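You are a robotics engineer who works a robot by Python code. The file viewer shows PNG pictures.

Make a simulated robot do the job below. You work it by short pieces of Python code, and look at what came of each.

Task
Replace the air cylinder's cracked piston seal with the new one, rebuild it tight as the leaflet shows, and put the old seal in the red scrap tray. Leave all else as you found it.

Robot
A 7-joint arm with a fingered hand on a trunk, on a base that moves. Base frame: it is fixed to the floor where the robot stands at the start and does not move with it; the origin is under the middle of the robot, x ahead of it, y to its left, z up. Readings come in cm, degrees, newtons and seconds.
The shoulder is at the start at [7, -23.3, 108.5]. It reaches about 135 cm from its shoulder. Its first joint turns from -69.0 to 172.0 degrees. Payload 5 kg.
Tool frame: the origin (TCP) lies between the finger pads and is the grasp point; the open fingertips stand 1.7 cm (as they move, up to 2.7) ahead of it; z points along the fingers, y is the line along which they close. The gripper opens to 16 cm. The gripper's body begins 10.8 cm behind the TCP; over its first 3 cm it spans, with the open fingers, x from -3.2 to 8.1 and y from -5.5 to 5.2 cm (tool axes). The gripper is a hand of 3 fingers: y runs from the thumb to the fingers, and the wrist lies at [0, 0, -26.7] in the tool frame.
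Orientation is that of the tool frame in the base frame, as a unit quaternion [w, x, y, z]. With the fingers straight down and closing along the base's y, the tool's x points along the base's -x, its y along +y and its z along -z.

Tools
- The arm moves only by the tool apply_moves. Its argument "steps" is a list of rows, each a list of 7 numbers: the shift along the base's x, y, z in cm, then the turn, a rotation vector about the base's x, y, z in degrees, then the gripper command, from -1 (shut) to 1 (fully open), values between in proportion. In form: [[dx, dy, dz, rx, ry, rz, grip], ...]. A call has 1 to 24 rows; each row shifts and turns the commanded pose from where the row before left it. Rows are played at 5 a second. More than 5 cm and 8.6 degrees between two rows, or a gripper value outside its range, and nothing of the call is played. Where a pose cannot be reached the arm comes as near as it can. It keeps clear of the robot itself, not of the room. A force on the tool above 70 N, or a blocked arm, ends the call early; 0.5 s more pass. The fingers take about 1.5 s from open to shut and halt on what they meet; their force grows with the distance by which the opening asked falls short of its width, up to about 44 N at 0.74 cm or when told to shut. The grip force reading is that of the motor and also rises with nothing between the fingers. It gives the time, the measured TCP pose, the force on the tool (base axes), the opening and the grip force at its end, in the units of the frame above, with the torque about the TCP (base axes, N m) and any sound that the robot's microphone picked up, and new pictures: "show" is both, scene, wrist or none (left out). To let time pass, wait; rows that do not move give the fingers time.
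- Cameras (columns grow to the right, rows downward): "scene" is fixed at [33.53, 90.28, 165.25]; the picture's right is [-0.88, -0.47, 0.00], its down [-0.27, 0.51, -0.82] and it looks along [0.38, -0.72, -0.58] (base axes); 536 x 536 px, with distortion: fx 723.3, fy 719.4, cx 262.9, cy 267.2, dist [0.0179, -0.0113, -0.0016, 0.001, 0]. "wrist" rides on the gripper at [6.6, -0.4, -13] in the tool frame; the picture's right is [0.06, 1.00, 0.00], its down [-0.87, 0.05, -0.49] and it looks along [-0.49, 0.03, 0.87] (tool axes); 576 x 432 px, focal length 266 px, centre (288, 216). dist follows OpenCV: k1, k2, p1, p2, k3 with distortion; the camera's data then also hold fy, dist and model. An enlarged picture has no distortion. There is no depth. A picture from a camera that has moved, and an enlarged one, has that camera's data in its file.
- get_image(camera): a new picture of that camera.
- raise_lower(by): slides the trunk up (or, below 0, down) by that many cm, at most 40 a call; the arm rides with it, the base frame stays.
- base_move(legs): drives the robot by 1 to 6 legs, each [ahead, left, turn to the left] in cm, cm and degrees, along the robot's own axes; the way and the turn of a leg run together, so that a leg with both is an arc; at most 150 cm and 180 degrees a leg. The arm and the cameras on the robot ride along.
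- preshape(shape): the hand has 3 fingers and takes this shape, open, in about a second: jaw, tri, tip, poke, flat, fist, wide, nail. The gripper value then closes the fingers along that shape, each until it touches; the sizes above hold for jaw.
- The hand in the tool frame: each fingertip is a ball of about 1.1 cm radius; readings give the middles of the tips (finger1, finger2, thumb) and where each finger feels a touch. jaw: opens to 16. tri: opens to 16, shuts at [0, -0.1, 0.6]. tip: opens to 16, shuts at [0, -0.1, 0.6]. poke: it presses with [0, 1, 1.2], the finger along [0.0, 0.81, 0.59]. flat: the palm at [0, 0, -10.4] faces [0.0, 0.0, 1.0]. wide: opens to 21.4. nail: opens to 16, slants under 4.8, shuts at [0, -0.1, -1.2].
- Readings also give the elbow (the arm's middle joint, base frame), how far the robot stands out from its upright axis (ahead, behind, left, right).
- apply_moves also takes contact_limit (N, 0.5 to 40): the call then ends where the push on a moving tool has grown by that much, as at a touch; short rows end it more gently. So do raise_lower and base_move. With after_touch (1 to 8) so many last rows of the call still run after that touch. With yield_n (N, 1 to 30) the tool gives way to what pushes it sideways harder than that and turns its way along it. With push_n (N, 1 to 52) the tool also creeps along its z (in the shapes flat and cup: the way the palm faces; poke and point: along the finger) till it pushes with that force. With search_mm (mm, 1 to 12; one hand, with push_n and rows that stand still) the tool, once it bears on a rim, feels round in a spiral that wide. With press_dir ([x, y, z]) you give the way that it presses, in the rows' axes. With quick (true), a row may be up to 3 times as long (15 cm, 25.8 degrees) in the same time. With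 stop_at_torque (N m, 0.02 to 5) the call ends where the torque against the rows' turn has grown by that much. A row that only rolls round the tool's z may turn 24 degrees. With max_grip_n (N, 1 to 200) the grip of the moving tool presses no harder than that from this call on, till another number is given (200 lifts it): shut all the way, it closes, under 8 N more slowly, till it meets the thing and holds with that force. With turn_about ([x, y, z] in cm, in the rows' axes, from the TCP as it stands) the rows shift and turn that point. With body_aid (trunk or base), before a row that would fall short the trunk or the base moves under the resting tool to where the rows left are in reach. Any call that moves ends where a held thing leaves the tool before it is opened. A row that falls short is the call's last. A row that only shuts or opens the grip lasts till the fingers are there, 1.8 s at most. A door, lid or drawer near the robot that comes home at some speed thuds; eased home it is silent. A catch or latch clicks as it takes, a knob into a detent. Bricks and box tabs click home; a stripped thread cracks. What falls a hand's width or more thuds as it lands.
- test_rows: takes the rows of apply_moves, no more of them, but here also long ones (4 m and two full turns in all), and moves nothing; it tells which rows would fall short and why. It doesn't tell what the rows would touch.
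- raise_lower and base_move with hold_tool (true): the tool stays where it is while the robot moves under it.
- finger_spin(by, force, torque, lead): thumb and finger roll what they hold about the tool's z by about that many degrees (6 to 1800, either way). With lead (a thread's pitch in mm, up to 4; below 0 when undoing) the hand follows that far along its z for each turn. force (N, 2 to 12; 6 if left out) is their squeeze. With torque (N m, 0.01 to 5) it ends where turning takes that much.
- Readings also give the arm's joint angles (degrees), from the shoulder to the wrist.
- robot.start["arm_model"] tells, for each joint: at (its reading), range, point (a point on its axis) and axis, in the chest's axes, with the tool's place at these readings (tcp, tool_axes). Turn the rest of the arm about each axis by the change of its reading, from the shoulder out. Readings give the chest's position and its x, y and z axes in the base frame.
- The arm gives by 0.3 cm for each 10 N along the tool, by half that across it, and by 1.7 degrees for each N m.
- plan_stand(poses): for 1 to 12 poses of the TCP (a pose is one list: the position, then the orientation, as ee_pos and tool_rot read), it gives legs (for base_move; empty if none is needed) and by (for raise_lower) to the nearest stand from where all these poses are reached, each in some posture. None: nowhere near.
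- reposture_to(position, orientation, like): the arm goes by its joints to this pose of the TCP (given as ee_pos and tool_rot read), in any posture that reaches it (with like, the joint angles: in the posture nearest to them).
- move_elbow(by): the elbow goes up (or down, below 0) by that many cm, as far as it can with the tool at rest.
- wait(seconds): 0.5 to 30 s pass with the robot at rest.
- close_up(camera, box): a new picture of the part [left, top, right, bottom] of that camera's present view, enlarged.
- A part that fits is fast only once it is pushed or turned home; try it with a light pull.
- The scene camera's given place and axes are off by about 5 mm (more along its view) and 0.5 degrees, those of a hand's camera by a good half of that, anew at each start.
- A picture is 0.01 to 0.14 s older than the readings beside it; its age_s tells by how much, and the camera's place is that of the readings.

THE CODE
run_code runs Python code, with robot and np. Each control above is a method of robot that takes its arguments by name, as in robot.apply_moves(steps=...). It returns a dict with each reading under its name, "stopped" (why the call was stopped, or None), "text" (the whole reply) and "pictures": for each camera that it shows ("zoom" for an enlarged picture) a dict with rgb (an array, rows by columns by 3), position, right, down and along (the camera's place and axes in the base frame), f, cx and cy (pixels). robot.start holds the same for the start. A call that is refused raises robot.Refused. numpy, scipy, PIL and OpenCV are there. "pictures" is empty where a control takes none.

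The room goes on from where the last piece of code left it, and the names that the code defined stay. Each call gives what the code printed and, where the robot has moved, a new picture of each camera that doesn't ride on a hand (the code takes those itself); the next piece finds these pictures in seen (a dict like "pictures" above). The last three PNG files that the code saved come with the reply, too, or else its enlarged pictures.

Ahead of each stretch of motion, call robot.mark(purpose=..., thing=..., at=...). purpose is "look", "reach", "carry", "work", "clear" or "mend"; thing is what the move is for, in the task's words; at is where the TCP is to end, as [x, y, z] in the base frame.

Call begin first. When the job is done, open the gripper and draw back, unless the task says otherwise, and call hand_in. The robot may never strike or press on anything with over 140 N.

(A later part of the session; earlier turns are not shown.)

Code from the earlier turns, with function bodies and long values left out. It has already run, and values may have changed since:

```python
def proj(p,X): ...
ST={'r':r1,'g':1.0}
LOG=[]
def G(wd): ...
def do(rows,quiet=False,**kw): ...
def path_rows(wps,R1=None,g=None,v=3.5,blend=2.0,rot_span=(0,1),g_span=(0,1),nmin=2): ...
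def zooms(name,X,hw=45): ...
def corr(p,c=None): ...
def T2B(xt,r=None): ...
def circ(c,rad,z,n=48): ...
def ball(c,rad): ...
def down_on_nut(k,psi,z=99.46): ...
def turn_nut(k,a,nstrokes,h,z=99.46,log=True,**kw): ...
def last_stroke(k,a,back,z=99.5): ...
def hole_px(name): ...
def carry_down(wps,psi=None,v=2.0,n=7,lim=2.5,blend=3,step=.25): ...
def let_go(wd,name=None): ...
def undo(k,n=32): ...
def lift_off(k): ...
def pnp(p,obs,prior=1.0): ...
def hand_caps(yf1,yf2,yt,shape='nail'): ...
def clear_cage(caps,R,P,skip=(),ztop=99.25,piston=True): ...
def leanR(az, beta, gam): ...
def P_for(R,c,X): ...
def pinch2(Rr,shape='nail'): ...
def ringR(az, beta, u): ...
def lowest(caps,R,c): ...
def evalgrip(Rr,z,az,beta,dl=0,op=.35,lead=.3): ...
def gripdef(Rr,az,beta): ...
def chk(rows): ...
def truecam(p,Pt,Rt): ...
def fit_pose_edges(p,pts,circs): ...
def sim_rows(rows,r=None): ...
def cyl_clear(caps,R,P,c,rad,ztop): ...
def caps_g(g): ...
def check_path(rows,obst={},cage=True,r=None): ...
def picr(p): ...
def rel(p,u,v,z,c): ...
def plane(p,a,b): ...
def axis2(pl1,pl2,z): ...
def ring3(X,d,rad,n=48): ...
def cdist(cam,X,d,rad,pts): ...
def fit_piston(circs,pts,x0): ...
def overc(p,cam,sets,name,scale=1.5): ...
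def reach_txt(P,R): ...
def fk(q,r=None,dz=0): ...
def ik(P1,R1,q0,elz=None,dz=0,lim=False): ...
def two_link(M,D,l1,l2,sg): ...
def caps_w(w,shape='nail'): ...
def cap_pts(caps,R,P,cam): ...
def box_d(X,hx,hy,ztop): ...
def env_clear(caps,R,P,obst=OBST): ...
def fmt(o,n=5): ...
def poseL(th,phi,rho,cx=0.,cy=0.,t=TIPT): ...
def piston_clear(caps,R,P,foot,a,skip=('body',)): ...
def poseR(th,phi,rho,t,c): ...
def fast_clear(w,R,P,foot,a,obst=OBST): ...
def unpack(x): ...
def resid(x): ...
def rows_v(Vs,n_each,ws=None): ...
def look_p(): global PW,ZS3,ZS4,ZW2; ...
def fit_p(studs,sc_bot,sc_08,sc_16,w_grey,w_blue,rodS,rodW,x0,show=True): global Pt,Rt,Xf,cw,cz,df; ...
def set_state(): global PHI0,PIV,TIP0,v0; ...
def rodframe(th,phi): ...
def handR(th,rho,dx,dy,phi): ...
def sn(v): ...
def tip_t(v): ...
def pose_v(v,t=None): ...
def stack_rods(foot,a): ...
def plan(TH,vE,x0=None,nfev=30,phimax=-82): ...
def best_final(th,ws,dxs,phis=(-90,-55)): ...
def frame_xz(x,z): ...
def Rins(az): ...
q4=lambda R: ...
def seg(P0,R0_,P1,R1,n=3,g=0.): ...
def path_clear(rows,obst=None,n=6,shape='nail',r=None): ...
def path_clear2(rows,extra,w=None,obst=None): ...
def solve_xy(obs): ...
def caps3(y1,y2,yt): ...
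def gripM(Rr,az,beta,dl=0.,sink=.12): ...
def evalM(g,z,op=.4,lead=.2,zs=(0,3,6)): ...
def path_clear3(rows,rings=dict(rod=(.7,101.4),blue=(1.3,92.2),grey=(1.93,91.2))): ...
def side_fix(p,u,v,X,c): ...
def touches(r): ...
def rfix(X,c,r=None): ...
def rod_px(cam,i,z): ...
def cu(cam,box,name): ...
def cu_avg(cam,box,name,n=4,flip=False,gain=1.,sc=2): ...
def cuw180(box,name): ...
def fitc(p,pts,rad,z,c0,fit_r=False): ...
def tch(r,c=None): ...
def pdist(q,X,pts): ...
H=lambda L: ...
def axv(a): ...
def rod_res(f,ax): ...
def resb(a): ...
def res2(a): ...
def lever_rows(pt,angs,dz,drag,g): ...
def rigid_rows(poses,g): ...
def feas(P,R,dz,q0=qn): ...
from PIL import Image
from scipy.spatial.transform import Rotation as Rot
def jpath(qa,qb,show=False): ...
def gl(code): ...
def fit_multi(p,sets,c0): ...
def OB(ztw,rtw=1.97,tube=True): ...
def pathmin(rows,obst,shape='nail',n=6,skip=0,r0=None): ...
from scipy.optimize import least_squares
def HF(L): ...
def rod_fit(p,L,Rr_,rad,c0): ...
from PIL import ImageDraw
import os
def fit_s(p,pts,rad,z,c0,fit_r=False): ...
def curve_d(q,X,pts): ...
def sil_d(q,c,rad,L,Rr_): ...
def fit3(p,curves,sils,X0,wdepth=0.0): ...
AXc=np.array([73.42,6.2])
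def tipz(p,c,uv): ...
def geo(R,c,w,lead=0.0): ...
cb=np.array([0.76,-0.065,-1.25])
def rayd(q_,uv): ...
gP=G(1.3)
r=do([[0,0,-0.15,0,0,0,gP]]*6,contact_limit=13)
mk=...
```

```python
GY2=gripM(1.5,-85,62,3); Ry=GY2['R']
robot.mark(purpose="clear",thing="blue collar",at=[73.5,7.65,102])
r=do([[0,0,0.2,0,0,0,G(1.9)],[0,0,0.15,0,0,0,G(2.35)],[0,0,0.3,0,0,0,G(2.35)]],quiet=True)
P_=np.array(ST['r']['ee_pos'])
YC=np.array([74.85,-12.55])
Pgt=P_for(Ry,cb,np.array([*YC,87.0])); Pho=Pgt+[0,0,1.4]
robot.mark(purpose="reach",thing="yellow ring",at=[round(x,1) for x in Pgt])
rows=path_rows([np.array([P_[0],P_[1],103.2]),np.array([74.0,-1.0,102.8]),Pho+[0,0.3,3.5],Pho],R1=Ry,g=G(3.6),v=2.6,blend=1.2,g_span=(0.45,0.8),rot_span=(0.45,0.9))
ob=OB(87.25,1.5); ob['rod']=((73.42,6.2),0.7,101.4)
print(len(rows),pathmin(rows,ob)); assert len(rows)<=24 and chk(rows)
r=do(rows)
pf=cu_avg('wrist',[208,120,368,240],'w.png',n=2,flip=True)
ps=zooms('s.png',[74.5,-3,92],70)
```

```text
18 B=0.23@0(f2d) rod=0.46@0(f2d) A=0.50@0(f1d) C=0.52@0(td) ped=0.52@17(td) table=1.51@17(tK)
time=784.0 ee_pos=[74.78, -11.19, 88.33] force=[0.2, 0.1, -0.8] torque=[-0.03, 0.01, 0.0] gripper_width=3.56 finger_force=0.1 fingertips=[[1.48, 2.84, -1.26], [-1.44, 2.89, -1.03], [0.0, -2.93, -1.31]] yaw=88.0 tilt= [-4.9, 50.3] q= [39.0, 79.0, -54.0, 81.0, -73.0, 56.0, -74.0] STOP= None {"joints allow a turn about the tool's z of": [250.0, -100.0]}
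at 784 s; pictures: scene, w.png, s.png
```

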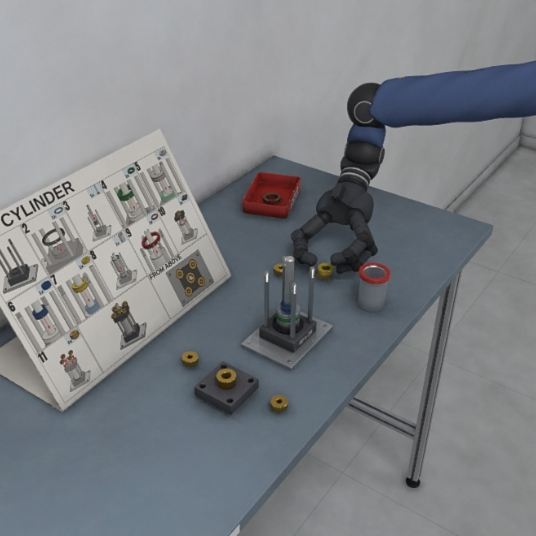

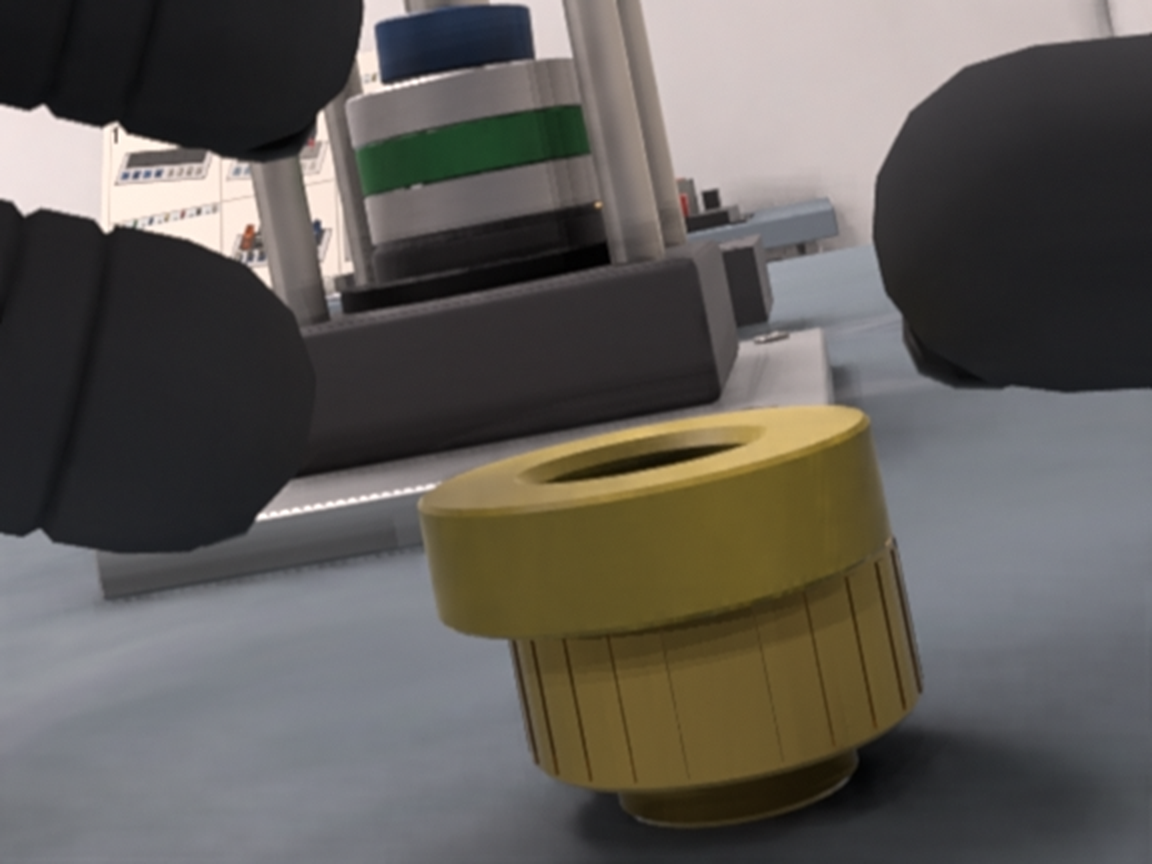

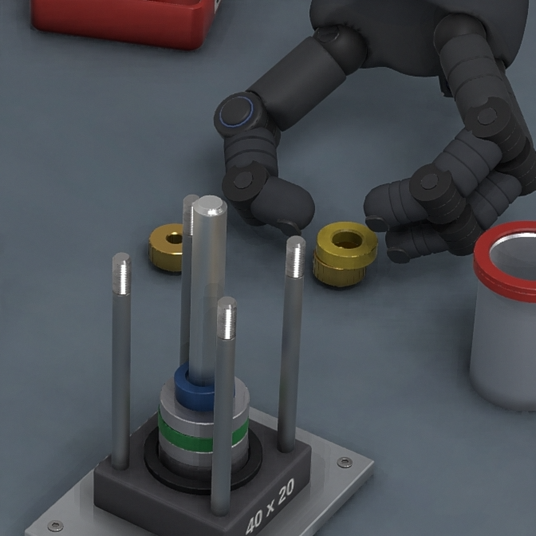

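```python
if 'r' not in pf: pf['r']=ST['r']
X,res_=fit3(pf,[(HF([(500,462),(620,431),(760,407),(500,508),(640,489),(780,454)]),1.46,0.0),(HF([(500,638),(640,629),(790,592)]),1.49,-0.78)],
   [(HF([(421,530),(438,605)]),HF([(874,440),(890,520)]),1.5)],[*YC,87.2])
print(np.round(X,3),res_); print('pinch centre',np.round(T2B(cb),2))
nA=rod_fit(pf,HF([(513,655),(533,755)]),HF([(900,560),(921,680)]),1.3,YC); print('nut A',nA)
d=np.array([X[0]+0.03,X[1],X[2]-0.22])-T2B(cb); print(d); assert np.linalg.norm(d[:2])<0.6
g0=ST['g']
robot.mark(purpose="reach",thing="yellow ring",at=[round(x,1) for x in np.array(ST['r']['ee_pos'])+d])
r=do([[d[0]*0.7,d[1]*0.7,d[2]*0.35,0,0,0,g0],[d[0]*0.3,d[1]*0.3,d[2]*0.35,0,0,0,g0],[0,0,d[2]*0.2,0,0,0,G(3.2)],[0,0,d[2]*0.1,0,0,0,G(3.2)]],contact_limit=2.5)
pf=cu_avg('wrist',[208,140,368,260],'w.png',n=2,flip=True)
ps=zooms('s.png',[76,-12.6,87],40)
```

```text
[ 74.865 -12.869  87.12 ] [ 0.2  0.3  0.7 -0.4  0.4  0.1 -0.7  1.   0.6  0.3 -0.6 -0.2 -0.4]
pinch centre [ 74.78 -12.65  88.26]
nut A (array([ 75.07497952, -12.75853547]), array([-0.   ,  0.   ,  0.011, -0.011]))
[ 0.11718398 -0.21623789 -1.35786116]
time=785.2 ee_pos=[74.86, -11.36, 87.04] force=[-0.8, -0.3, 0.7] torque=[-0.01, 0.02, -0.01] gripper_width=3.13 finger_force=0.0 fingertips=[[1.49, 2.62, -1.08], [-1.52, 2.59, -1.13], [0.05, -2.71, -1.29]] yaw=88.0 tilt= [-4.9, 50.3] q= [40.0, 78.0, -57.0, 80.0, -73.0, 56.0, -75.0] STOP= None {"joints allow a turn about the tool's z of": [250.0, -100.0]}
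at 785 s; pictures: scene, w.png, s.png
```

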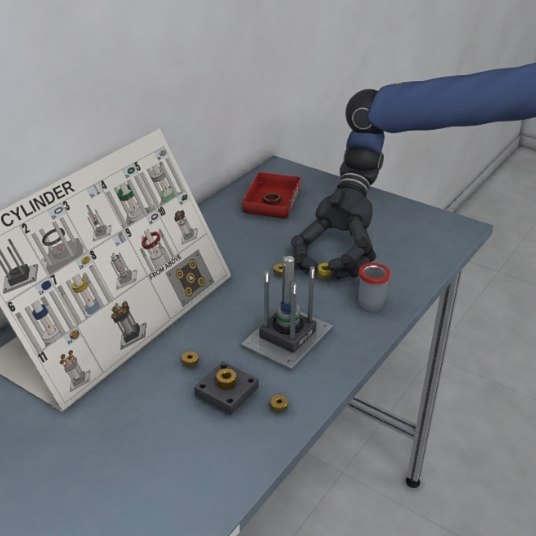

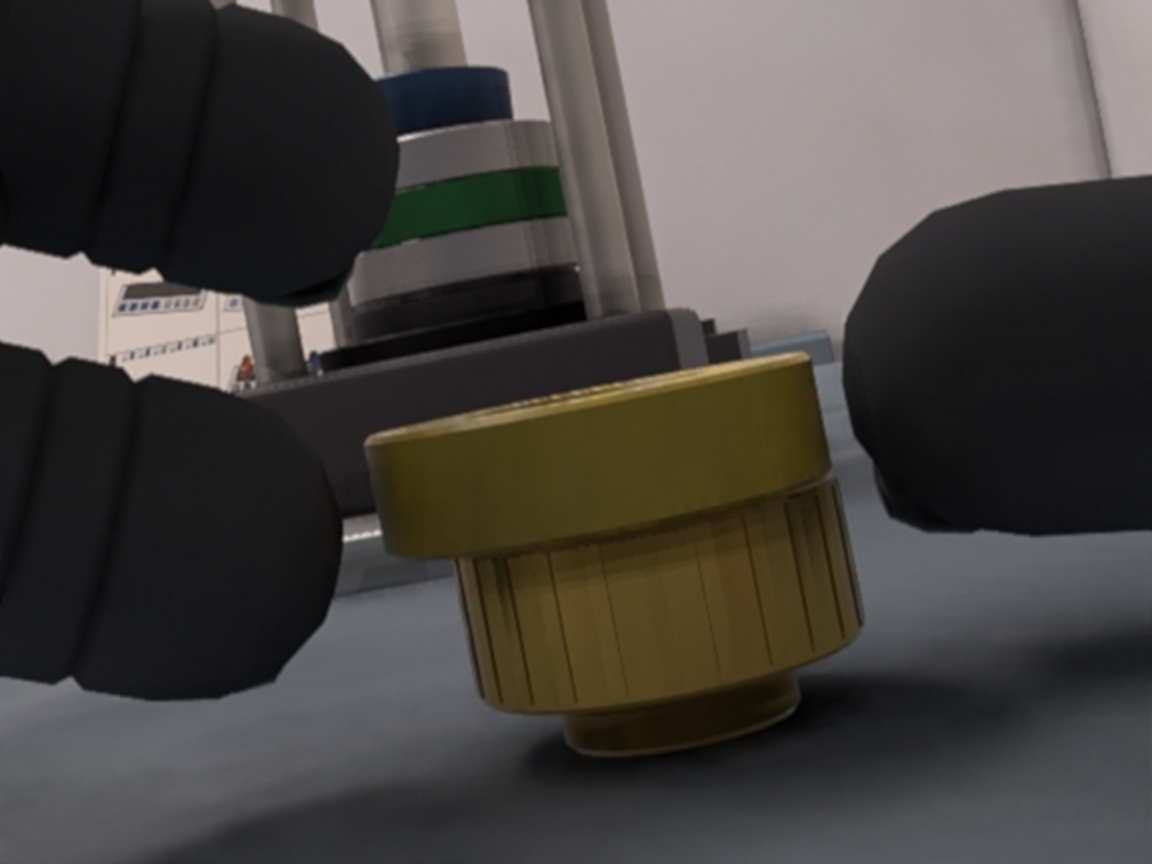

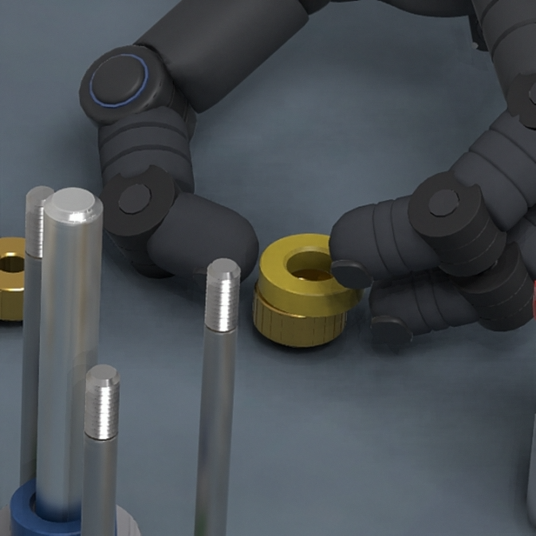

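```python
gY=G(1.95); g0=ST['g']
r=do([[0,0,0.09,0,0,0,g0],[0,0,0,0,0,0,gY]],max_grip_n=4.0)
robot.mark(purpose="carry",thing="yellow ring",at=[73.5,7.6,92.8])
r=do([[0,0,0.25,0,0,0,gY],[0,0,0.45,0,0,0,gY],[0,0,0.6,0,0,0,gY]])
pf=cu_avg('wrist',[208,140,368,260],'w.png',n=2,flip=True)
ps=zooms('s.png',[75,-12.6,87.5],30)
```

```text
time=786.5 ee_pos=[74.92, -11.32, 87.04] force=[0.6, 0.2, -0.1] torque=[-0.01, 0.03, 0.03] gripper_width=2.36 finger_force=4.1 fingertips=[[1.51, 2.28, -1.05], [-1.53, 2.12, -1.23], [-0.02, -2.29, -1.4]] yaw=88.0 tilt= [-4.9, 50.3] q= [40.0, 78.0, -57.0, 80.0, -73.0, 56.0, -75.0] STOP= None {'touch': [[1.25, 1.5, -1.27], None, [0.3, -1.39, -1.25]], "joints allow a turn about the tool's z of": [250.0, -100.0]}
time=787.6 ee_pos=[75.01, -11.41, 88.33] force=[-0.7, -0.2, -0.2] torque=[-0.02, 0.01, 0.01] gripper_width=2.21 finger_force=4.4 fingertips=[[1.52, 2.21, -1.16], [-1.48, 2.02, -1.19], [0.0, -2.37, -1.29]] yaw=87.8 tilt= [-4.7, 50.3] q= [40.0, 79.0, -56.0, 81.0, -73.0, 56.0, -74.0] STOP= None {'touch': [[1.29, 1.29, -1.26], None, [0.12, -1.31, -1.06]], "joints allow a turn about the tool's z of": [250.0, -100.0]}
at 788 s; pictures: scene, w.png, s.png
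```

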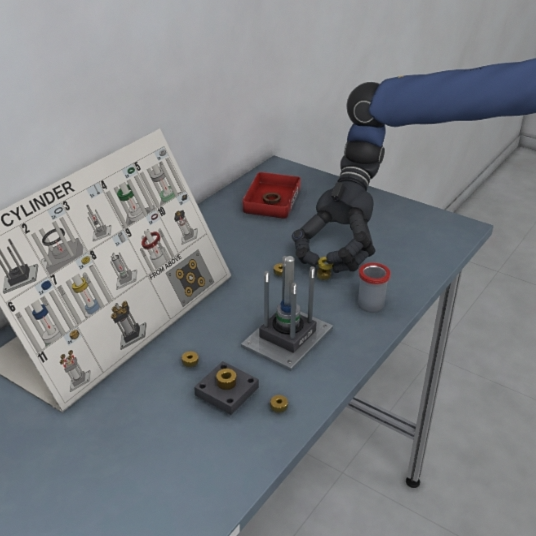

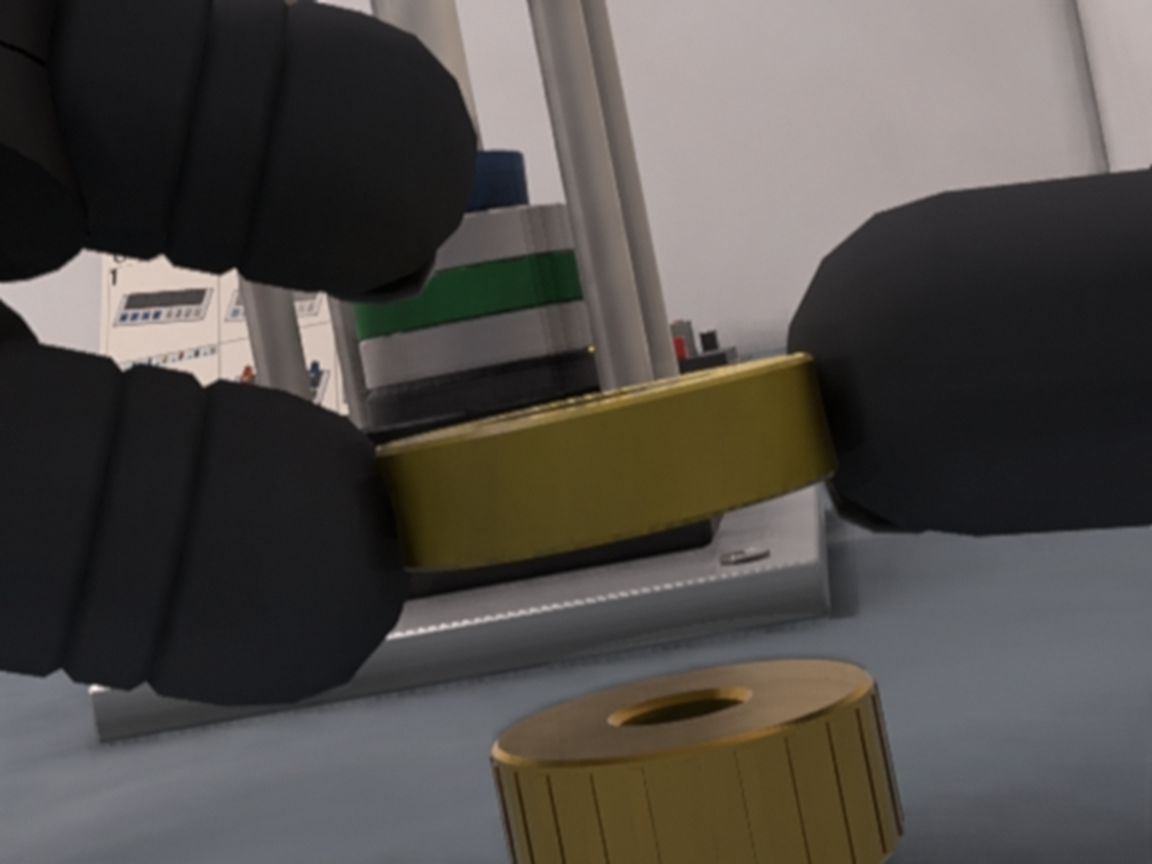

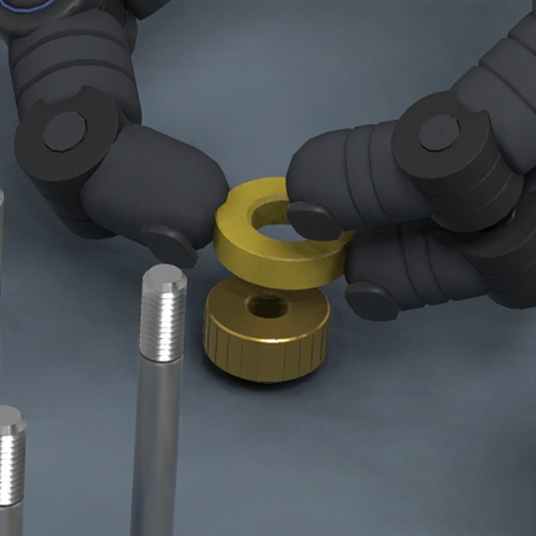

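```python
Pov=P_for(Ry,cb,np.array([73.42,6.2,102.5])); print(Pov)
rows=path_rows([np.array([74.7,-7.5,99.7]),np.array([73.8,3.0,103.8]),Pov+[0,-0.5,0.5],Pov],R1=Ry,g=gY,v=2.1,blend=2.0)
print(len(rows),pathmin(rows,OB(86.45,1.3),skip=1)); assert chk(rows)
r=do(rows)
pf=cu_avg('wrist',[208,140,368,260],'w.png',n=2,flip=True)
ps=zooms('s.png',[73.4,6.2,101],28)
```

```text
[ 73.42433433   7.66249628 102.57355851]
18 ped=2.01@1(f1n) A=2.75@17(f1d) table=2.78@1(tK) C=2.79@17(td) nutD=2.87@1(tK) B=2.99@17(f1n)
time=791.7 ee_pos=[73.38, 7.8, 102.57] force=[1.1, 0.1, -0.6] torque=[0.06, 0.01, 0.04] gripper_width=2.2 finger_force=3.8 fingertips=[[1.52, 2.21, -1.16], [-1.59, 1.89, -1.28], [-0.05, -2.39, -1.44]] yaw=88.2 tilt= [-4.9, 50.3] q= [38.0, 84.0, -45.0, 110.0, -51.0, 47.0, -35.0] STOP= None {'touch': [[1.29, 1.42, -1.21], None, [0.2, -1.4, -1.16]], "joints allow a turn about the tool's z of": [210.0, -130.0]}
at 792 s; pictures: scene, w.png, s.png
```

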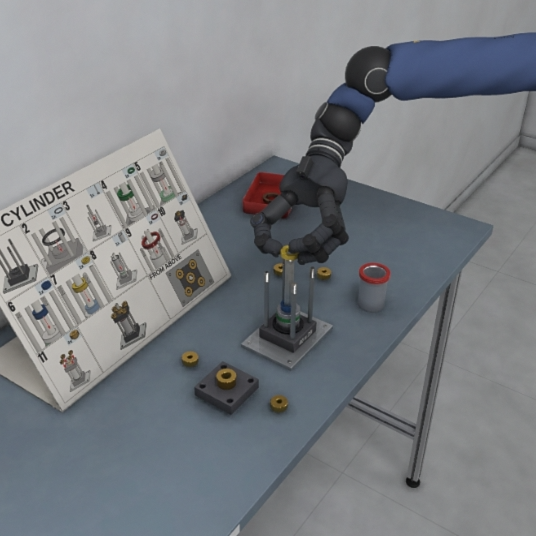

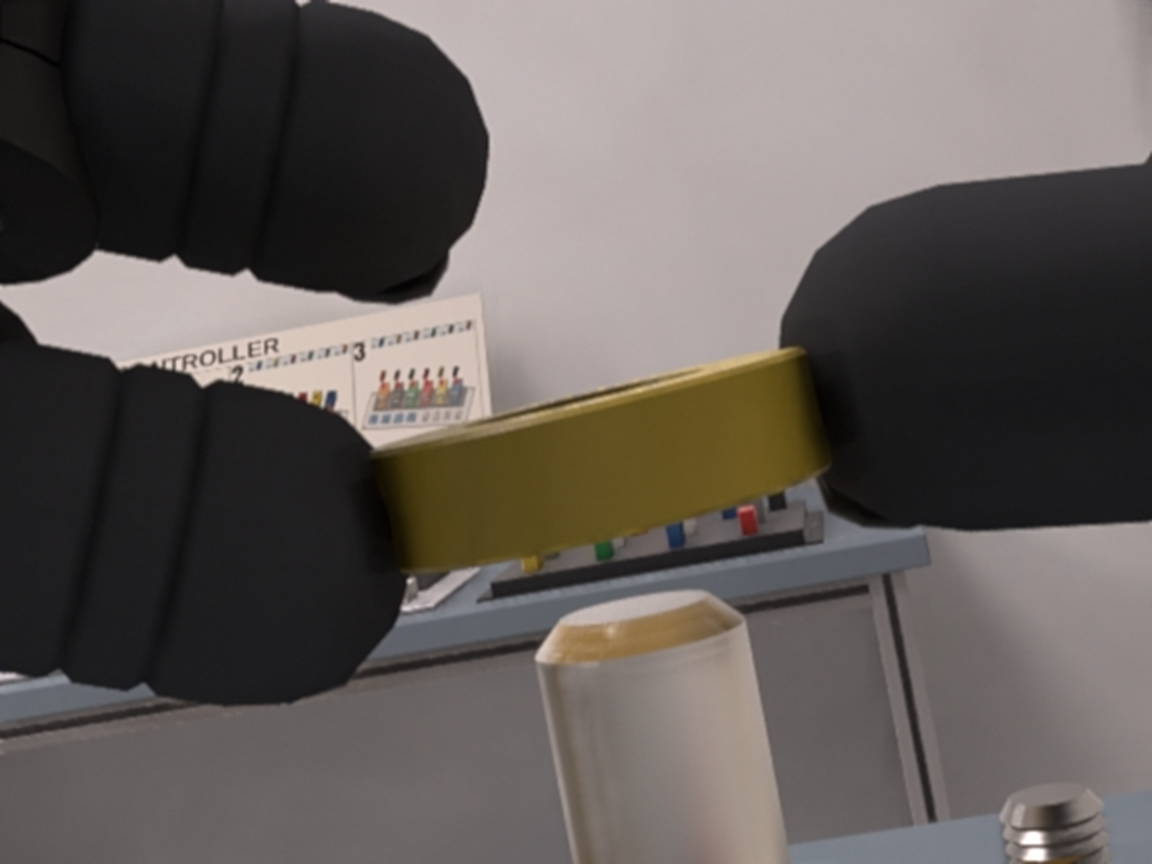

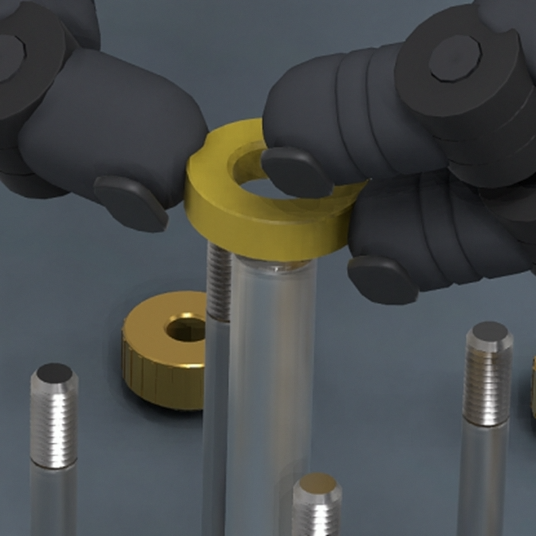

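```python
if 'r' not in pf: pf['r']=ST['r']
c,res_=rod_fit(pf,HF([(538,675),(554,765),(572,855)]),HF([(749,635),(769,745),(788,855)]),0.7,AXc); print('rod',np.round(c,3),res_)
tz=tipz(pf,c,HF([(633,608)])[0]); print('tip z',tz)
q_=corr(pf); o_=np.array(q_['position'])
dbot=rayd(q_,HF([(615,519)])[0]); dfb=rayd(q_,HF([(620,535)])[0])
srod=fit_s(ps,[(235,259),(315,261),(274,274)],0.7,101.17,AXc); print('scene rod',srod)
for dep in (-0.3,-0.15,0,0.15,0.3):
    t_=(np.linalg.norm(c-o_[:2])+dep)/np.linalg.norm(dbot[:2]); Xt=o_+t_*dbot
    sr=fit_s(ps,[(275,262),(225,250),(325,252),(187,215)],1.49,101.37+Xt[2]-tz+0.02,AXc)
    print(dep,'wrist offset',np.round(Xt[:2]-c,2),'gap',round(Xt[2]-tz,2),'scene offset',np.round(sr[0]-srod[0],2),sr[1])
```

```text
rod [73.36   6.234] [-0.005  0.004  0.     0.012  0.002 -0.014]
tip z 101.34233653274302
scene rod (array([73.473,  5.884]), array([ 0.01,  0.01, -0.01]))
-0.3 wrist offset [-0.  -0.3] gap 0.62 scene offset [-0.02  0.02] [ 0.04 -0.02 -0.04 -0.01]
-0.15 wrist offset [-0.   -0.15] gap 0.61 scene offset [-0.01  0.01] [ 0.04 -0.02 -0.04 -0.01]
0 wrist offset [-0. -0.] gap 0.59 scene offset [ 0.   -0.01] [ 0.04 -0.02 -0.04 -0.01]
0.15 wrist offset [-0.    0.15] gap 0.58 scene offset [ 0.01 -0.03] [ 0.04 -0.02 -0.04 -0.01]
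0.3 wrist offset [-0.01  0.3 ] gap 0.57 scene offset [ 0.02 -0.04] [ 0.04 -0.02 -0.04 -0.01]
at 792 s; pictures: none, as the robot has not moved
```

```python
rows=[[0,0,-0.35,0,0,0,gY],[0,0,-0.3,0,0,0,gY],[0,0,-0.3,0,0,0,gY],[0,0,-0.45,0,0,0,gY]]+[[0.01,-0.015,-1.95,0,0,0,gY]]*4+[[0,0,-0.18,0,0,0,gY]]*5
r=do(rows,contact_limit=2.2)
pf=cu_avg('wrist',[168,105,408,285],'w.png',n=2,flip=True)
ps=zooms('s.png',[73.4,6.2,92],35)
```

```text
time=797.1 ee_pos=[73.38, 7.68, 92.94] force=[0.6, 0.2, 0.6] torque=[-0.05, 0.0, 0.03] gripper_width=2.15 finger_force=3.9 fingertips=[[1.49, 2.05, -1.15], [-1.59, 1.89, -1.28], [-0.01, -2.42, -1.34]] yaw=88.2 tilt= [-4.9, 50.3] q= [38.0, 81.0, -53.0, 106.0, -48.0, 44.0, -42.0] STOP= stopped in row 13: the force on the tool changed by as much as was asked; the commanded pose now lies on the row's line, as far along as the tool got {'touch': [[1.28, 1.26, -1.33], None, [0.25, -1.38, -1.15]], "joints allow a turn about the tool's z of": [220.0, -130.0], 'stopped in row 13': "the force on the tool changed by as much as was asked; the commanded pose now lies on the row's line, as far along as the tool got"}
at 797 s; pictures: scene, w.png, s.png
```

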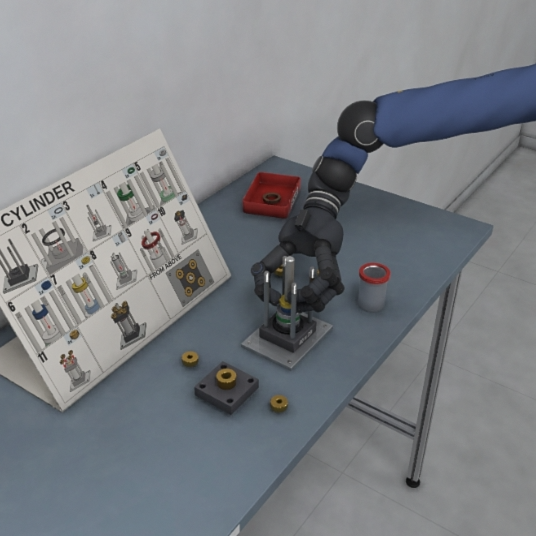

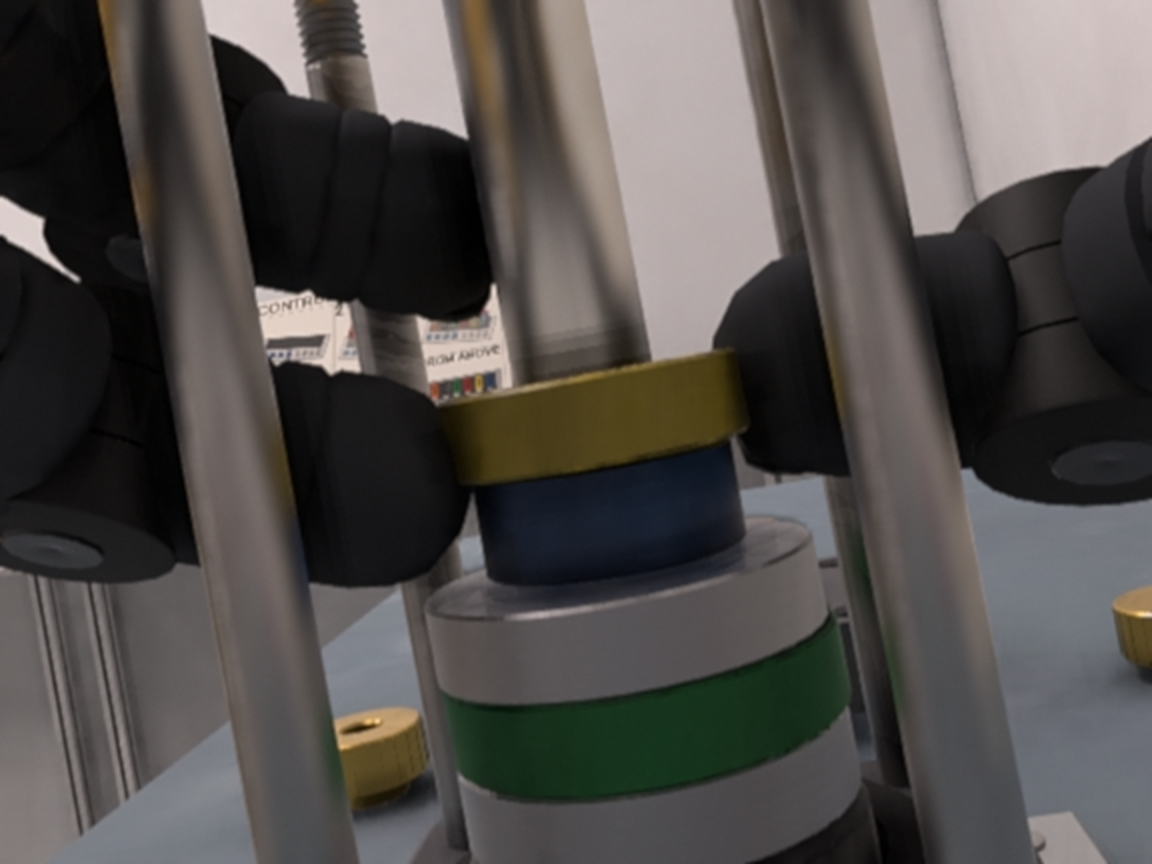

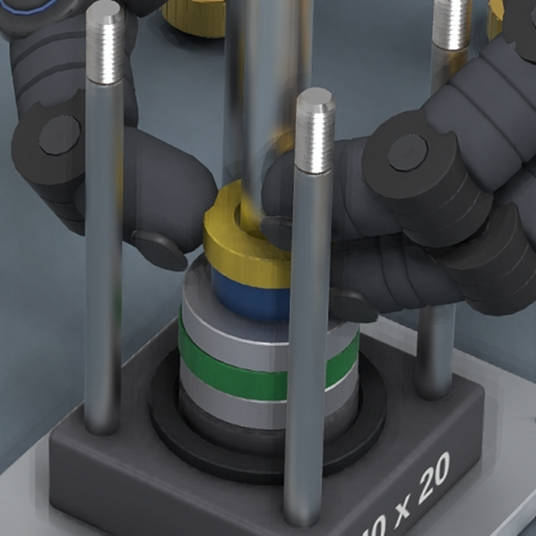

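```python
for e_ in LOG:
    if 418<e_['time']<444: print(e_['time'],e_['ee_pos'],e_['gripper_width'],e_['finger_force'],e_['fingertips'],e_.get('touch'),e_['force'])
def Rmir(az,beta):
    a,b=np.radians(az),np.radians(beta); z=np.array([np.cos(a)*np.sin(b),np.sin(a)*np.sin(b),-np.cos(b)]); y=np.array([-np.sin(a),np.cos(a),0]); return Rot.from_matrix(np.c_[np.cross(y,z),y,z])
for w in (4.4,5.0,5.6,6.2,7.0):
    cp=caps_w(w,'nail'); print(w,[np.round(cp[i][0],2) for i in (0,1,2)],np.round(cp[10][0],2))
for sh in ('tip','jaw'):
    try: cp=caps_w(6.2,sh); print(sh,[np.round(cp[i][0],2) for i in (0,1,2)],np.round(cp[10][0],2))
    except Exception as ex: print(sh,ex)
```

```text
421.3 [73.59, 7.15, 102.63] 7.01 0.1 [[1.47, 4.56, 0.51], [-1.47, 4.56, 0.51], [-0.07, -4.67, 0.28]] None [0.1, 0.9, -0.6]
427.1 [73.47, 7.06, 91.82] 5.32 0.0 [[1.56, 3.58, -0.75], [-1.6, 3.58, -0.76], [0.01, -3.84, -0.82]] None [0.4, 0.1, -0.6]
428.4 [73.52, 7.06, 91.81] 4.15 5.6 [[1.57, 3.25, -1.08], [-1.42, 3.16, -1.12], [0.0, -3.28, -1.27]] [[1.47, 2.33, -1.23], [-1.44, 2.38, -0.99], [0.05, -2.32, -1.27]] [1.8, 0.3, 1.0]
429.8 [73.46, 7.08, 93.7] 3.95 6.5 [[1.53, 3.07, -1.07], [-1.55, 3.05, -1.16], [0.01, -3.18, -1.28]] [[1.45, 2.32, -1.22], [-1.55, 2.32, -1.04], [0.03, -2.26, -1.25]] [0.8, -0.2, -1.2]
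432.2 [73.43, 7.35, 98.78] 3.9 5.6 [[1.53, 3.07, -1.07], [-1.51, 2.88, -1.11], [0.01, -3.18, -1.28]] [[1.58, 2.18, -1.13], [-1.39, 2.21, -0.86], [0.02, -2.4, -1.28]] [-0.8, 0.7, -1.0]
437.4 [64.66, -7.89, 89.68] 3.9 6.0 [[1.53, 3.07, -1.07], [-1.51, 2.99, -1.24], [0.03, -3.28, -1.32]] [[1.5, 2.32, -1.23], [-1.44, 2.18, -1.02], [-0.05, -2.27, -1.04]] [-0.1, -0.5, -1.2]
438.9 [64.69, -8.02, 88.87] 3.88 5.8 [[1.51, 3.03, -1.17], [-1.51, 2.99, -1.24], [0.03, -3.28, -1.32]] [[1.5, 2.23, -1.27], [-1.42, 2.27, -0.97], [-0.12, -2.29, -1.09]] [0.2, 0.3, -0.6]
440.4 [64.69, -8.02, 88.89] 7.03 0.1 [[1.48, 4.6, 0.48], [-1.44, 4.6, 0.44], [-0.03, -4.72, 0.3]] None [-0.2, -0.4, 0.0]
443.3 [73.67, 7.47, 102.28] 3.32 0.1 [[1.54, 2.58, -1.08], [-1.52, 2.64, -1.18], [0.01, -2.84, -1.32]] None [-0.7, -0.4, -0.7]
4.4 [array([ 1.5 ,  3.26, -1.15]), array([ 1.5 ,  5.85, -2.22]), array([ 1.5 ,  7.12, -6.22])] [ 0.  -3.4 -1.3]
5.0 [array([ 1.5 ,  3.56, -0.94]), array([ 1.5 ,  6.09, -2.14]), array([ 1.5 ,  7.12, -6.22])] [ 0.   -3.7  -1.08]
5.6 [array([ 1.5 ,  3.86, -0.51]), array([ 1.5 ,  6.24, -1.99]), array([ 1.5 ,  6.99, -6.12])] [ 0.   -4.   -0.64]
6.2 [array([ 1.5 ,  4.16, -0.09]), array([ 1.5 ,  6.37, -1.81]), array([ 1.5 ,  6.79, -5.99])] [ 0.   -4.3  -0.21]
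7.0 [array([1.5 , 4.56, 0.48]), array([ 1.5 ,  6.49, -1.55]), array([ 1.5 ,  6.36, -5.74])] [ 0.   -4.7   0.38]
tip [array([1.5 , 4.16, 0.55]), array([ 1.5 ,  6.06, -1.51]), array([ 1.5 ,  6.28, -5.71])] [ 0.   -4.3   0.45]
jaw [array([ 1.5 ,  4.16, -0.09]), array([ 1.5 ,  6.37, -1.81]), array([ 1.5 ,  6.79, -5.99])] [ 0.   -4.3  -0.21]
at 797 s; pictures: none, as the robot has not moved
```

```python
ct=np.array([0,-0.06,-1.2]); AXb=np.array([73.38,6.17])
for beta in (68,72):
  for az in (80,83,86,89):
    Rt_=Rmir(az,beta); line=[]
    for w in (3.95,4.6,5.3,6.0,6.6):
        m={}
        for z in (92.25,95,98,100):
            o=env_clear(caps_w(w,'nail'),Rt_,P_for(Rt_,ct,np.array([*AXb,z])),{'nutA':((75.1,-12.7),1.3,86.45)})
            for k in 'ABCD': 
                if k not in m or o[k][0]<m[k][0]: m[k]=o[k]
        k=min(m,key=lambda k:m[k][0]); line.append('%.1f:%s %.2f %s'%(w,k,m[k][0],m[k][1]))
    print(beta,az,line)
TB=np.array([63.95,-8.7])
for beta in (68,70,72):
    Rt_=Rmir(85,beta); P=P_for(Rt_,ct,np.array([*TB,89.15]))
    print(beta,np.round(P,2),fmt(env_clear(caps_w(6.4,'nail'),Rt_,P,{'nutA':((75.1,-12.7),1.3,86.45),'red':(tuple(TB),2.7,92.5)}),5), geo(Rt_,ct,4.3))
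```

```text
68 80 ['4.0:B 0.35 f2n', '4.6:B 0.33 f2n', '5.3:B 0.21 f2n', '6.0:B 0.35 f2d', '6.6:B 0.42 f2d']
68 83 ['4.0:B 0.46 f2n', '4.6:B 0.49 f2n', '5.3:B 0.40 f2n', '6.0:B 0.54 f2d', '6.6:B 0.60 f2d']
68 86 ['4.0:A 0.55 f1d', '4.6:B 0.66 f2n', '5.3:B 0.59 f2n', '6.0:C 0.65 td', '6.6:C 0.59 td']
68 89 ['4.0:A 0.37 f1d', '4.6:A 0.49 f1d', '5.3:C 0.42 tn', '6.0:C 0.46 td', '6.6:C 0.41 td']
72 80 ['4.0:B 0.45 f2n', '4.6:B 0.43 f2n', '5.3:B 0.26 f2n', '6.0:B 0.39 f2d', '6.6:B 0.45 f2d']
72 83 ['4.0:B 0.57 f2n', '4.6:B 0.59 f2n', '5.3:B 0.45 f2n', '6.0:B 0.59 f2d', '6.6:B 0.63 f2d']
72 86 ['4.0:A 0.65 f1d', '4.6:B 0.76 f2n', '5.3:C 0.61 tn', '6.0:C 0.63 td', '6.6:C 0.58 td']
72 89 ['4.0:A 0.46 f1d', '4.6:A 0.58 f1d', '5.3:C 0.42 tn', '6.0:C 0.44 td', '6.6:C 0.39 td']
68 [63.99 -7.59 88.7 ] table:cam=0.62 red:td=0.65 nutA:tP=3.61 plate:tn=7.11 block:tn=9.84 [(np.float64(3.32), -176, np.float64(-1.4)), (np.float64(3.33), 165, np.float64(1.39)), (np.float64(3.29), -7, np.float64(0.03))]
70 [63.99 -7.57 88.74] table:cam=0.14 red:td=0.65 nutA:tP=3.48 plate:tn=7.11 block:tn=9.84 [(np.float64(3.32), -177, np.float64(-1.42)), (np.float64(3.32), 166, np.float64(1.41)), (np.float64(3.29), -7, np.float64(0.03))]
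72 [63.99 -7.56 88.78] table:cam=-0.35 red:td=0.65 nutA:tP=3.36 plate:tn=7.09 block:tn=9.83 [(np.float64(3.31), -177, np.float64(-1.44)), (np.float64(3.31), 167, np.float64(1.42)), (np.float64(3.29), -7, np.float64(0.02))]
at 797 s; pictures: none, as the robot has not moved
```

```python
ps=zooms('s0.png',[64,-8.7,90],35)
im=Image.fromarray(ps['rgb']).resize((1072,1072),Image.LANCZOS); dr=ImageDraw.Draw(im)
for rad,z in ((2.7,92.5),(2.3,85.03)):
    for u,v in proj(ps,circ(TB,rad,z,24)): dr.ellipse([2*u-1,2*v-1,2*u+2,2*v+2],fill=(0,255,255))
im.save('s.png'); os.remove('s0.png')
```

```text
at 797 s; pictures: s.png
```

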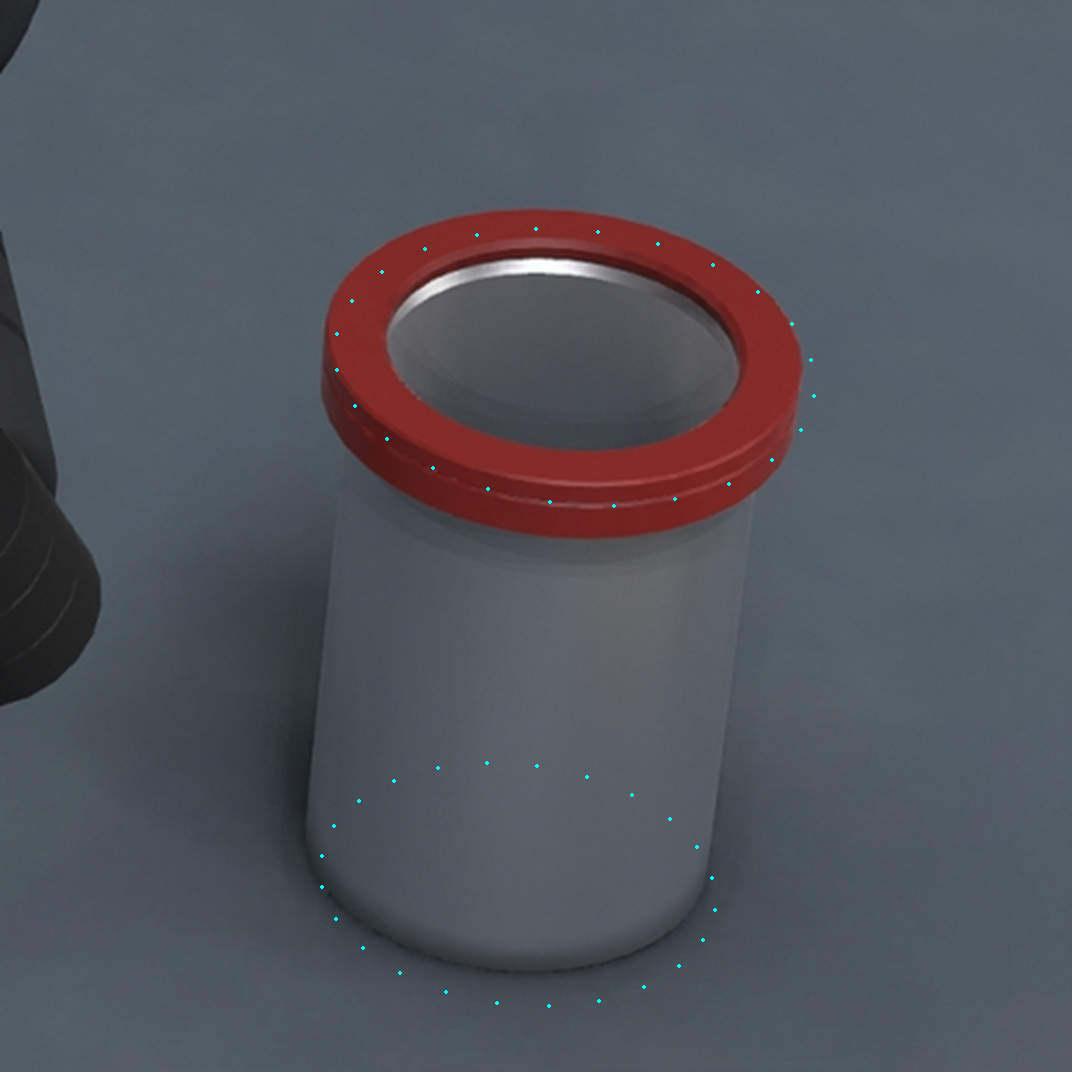

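```python
b_=fit_s(ps,H([(306,845),(340,905),(420,953),(530,972),(640,945),(700,890)]),2.3,85.03,TB,True); t_=fit_s(ps,H([(325,335),(802,370),(540,208),(590,486),(400,240),(720,258),(420,445),(740,450)]),2.7,92.4,TB,True); print(b_,t_)
TB=0.5*(b_[0][:2]+t_[0][:2])+np.array([-0.05,0.3]); print(TB)
Rt_=Rmir(86,68); Pgt=P_for(Rt_,ct,np.array([*TB,89.2])); Pho=Pgt+[0,0,0.7]
robot.mark(purpose="clear",thing="yellow ring",at=[73.4,7.7,102])
r=do([[0,0,0.05,0,0,0,G(2.65)],[0,0,0.0,0,0,0,G(2.95)],[0,0,0.15,0,0,0,G(2.95)]],quiet=True)
P_=np.array(ST['r']['ee_pos'])
robot.mark(purpose="reach",thing="tube with red ring",at=[round(x,1) for x in Pgt])
rows=path_rows([np.array([P_[0],P_[1]-0.05,103.2]),np.array([72.0,1.0,103.0]),Pho+[0.3,0.3,8.0],Pho],R1=Rt_,g=G(7.0),v=2.6,blend=1.3,g_span=(0.36,0.62),rot_span=(0.36,0.75))
ob={'nutA':((75.1,-12.7),1.3,86.45),'red':(tuple(TB),2.7,92.5),'rod':((73.42,6.2),0.7,101.4)}
print(len(rows),pathmin(rows,ob,n=8)); assert len(rows)<=24 and chk(rows)
r=do(rows)
print(r['elbow'])
pf=cu_avg('wrist',[128,75,448,315],'w.png',n=2,flip=True)
ps=zooms('s.png',[69,-2,92],75)
```

```text
(array([64.339, -9.25 ,  2.329]), array([-0.  , -0.  ,  0.01,  0.02, -0.04,  0.02])) (array([64.245, -9.127,  2.687]), array([ 0.01,  0.01,  0.05,  0.03, -0.04, -0.02, -0.01, -0.02]))
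[64.242  -8.8885]
19 B=0.28@0(f2d) C=0.43@0(td) A=0.52@3(f1d) rod=0.75@3(f2d) red=0.94@15(f1d) table=1.37@18(cam) D=1.73@3(td) nutA=4.06@18(tP)
time=803.0 ee_pos=[64.27, -7.75, 89.5] force=[-0.8, 0.2, -0.8] torque=[0.0, -0.01, 0.0] gripper_width=7.0 finger_force=0.1 fingertips=[[1.53, 4.45, 0.5], [-1.46, 4.56, 0.46], [0.03, -4.64, 0.26]] yaw=86.1 tilt= [3.5, 52.9] q= [28.0, 97.0, -69.0, 104.0, -14.0, 59.0, -52.0] STOP= None {"joints allow a turn about the tool's z of": [230.0, -120.0]}
[25.34, -39.63, 135.61]
at 803 s; pictures: scene, w.png, s.png
```

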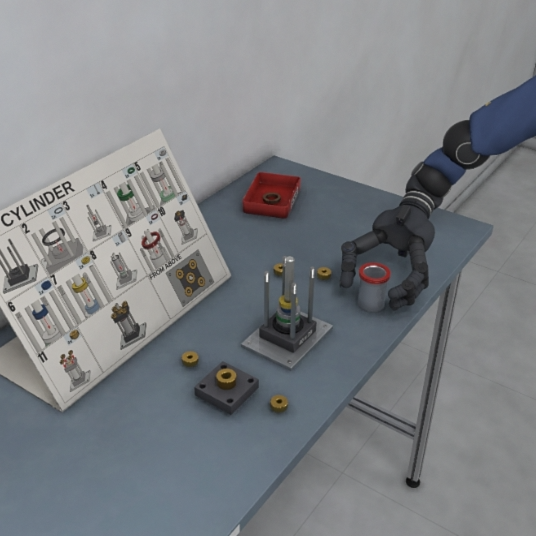

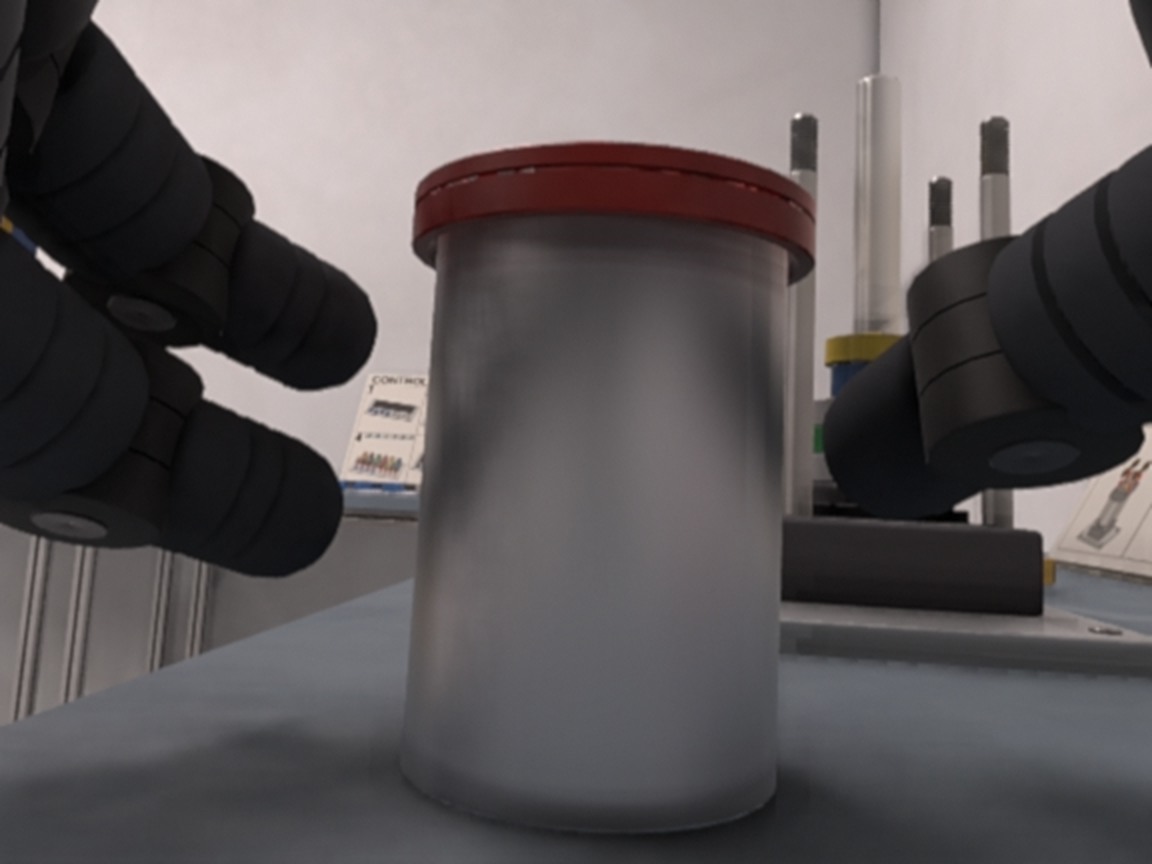

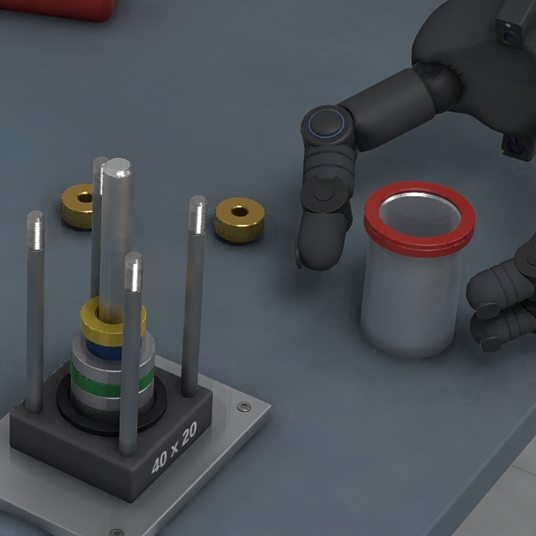

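```python
if 'r' not in pf: pf['r']=ST['r']
X,res_=fit3(pf,[(HF([(450,808),(600,833),(740,817)]),2.28,0.0)],[(HF([(436,280),(424,450),(412,610),(402,750)]),HF([(788,300),(783,480),(779,620),(777,770)]),2.3)],[*TB,85.03])
print('bottom',np.round(X,3),res_)
def edge_z(p,c,rad,pts,z0):
    q=corr(p); o=least_squares(lambda z:curve_d(q,circ(c[:2],rad,z[0],96),pts),[z0]); return round(o.x[0],2),np.round(o.fun,1)
print('red bottom',edge_z(pf,X,2.69,HF([(480,220),(600,214),(740,233)]),91.5),'red top',edge_z(pf,X,2.66,HF([(480,155),(600,141),(740,161)]),92.5))
print('grip centre',np.round(T2B(ct),2))
d=np.array([X[0],X[1],X[2]+4.15])-T2B(ct); print(d); assert np.linalg.norm(d[:2])<0.7
robot.mark(purpose="reach",thing="tube with red ring",at=[round(x,1) for x in np.array(ST['r']['ee_pos'])+d])
r=do([[*(d*0.5),0,0,0,G(6.4)],[*(d*0.35),0,0,0,G(5.7)],[*(d*0.15),0,0,0,G(5.1)],[0,0,0,0,0,0,G(5.1)]],max_grip_n=200)
pf=cu_avg('wrist',[128,75,448,315],'w.png',n=2,flip=True)
```

```text
bottom [64.27  -9.296 84.833] [ 0.7 -0.2 -0.4 -0.8 -0.4  0.3  0.6  1.1  0.1 -0.6 -0.4]
red bottom (np.float64(91.15), array([-0.7, -0.6,  1.3])) red top (np.float64(91.95), array([ 0.7, -1. ,  0.4]))
grip centre [64.26 -8.86 89.95]
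[ 0.01370958 -0.43301678 -0.96937271]
time=804.3 ee_pos=[64.36, -8.07, 88.69] force=[0.9, 0.1, 0.9] torque=[-0.02, 0.03, 0.02] gripper_width=5.19 finger_force=0.1 fingertips=[[1.48, 3.3, -1.04], [-1.5, 3.33, -1.07], [0.14, -3.48, -0.8]] yaw=86.1 tilt= [3.5, 52.9] q= [28.0, 96.0, -69.0, 103.0, -14.0, 59.0, -53.0] STOP= None {'touch': [None, None, [0.02, -2.44, -0.88]], "joints allow a turn about the tool's z of": [230.0, -120.0]}
at 804 s; pictures: scene, w.png
```

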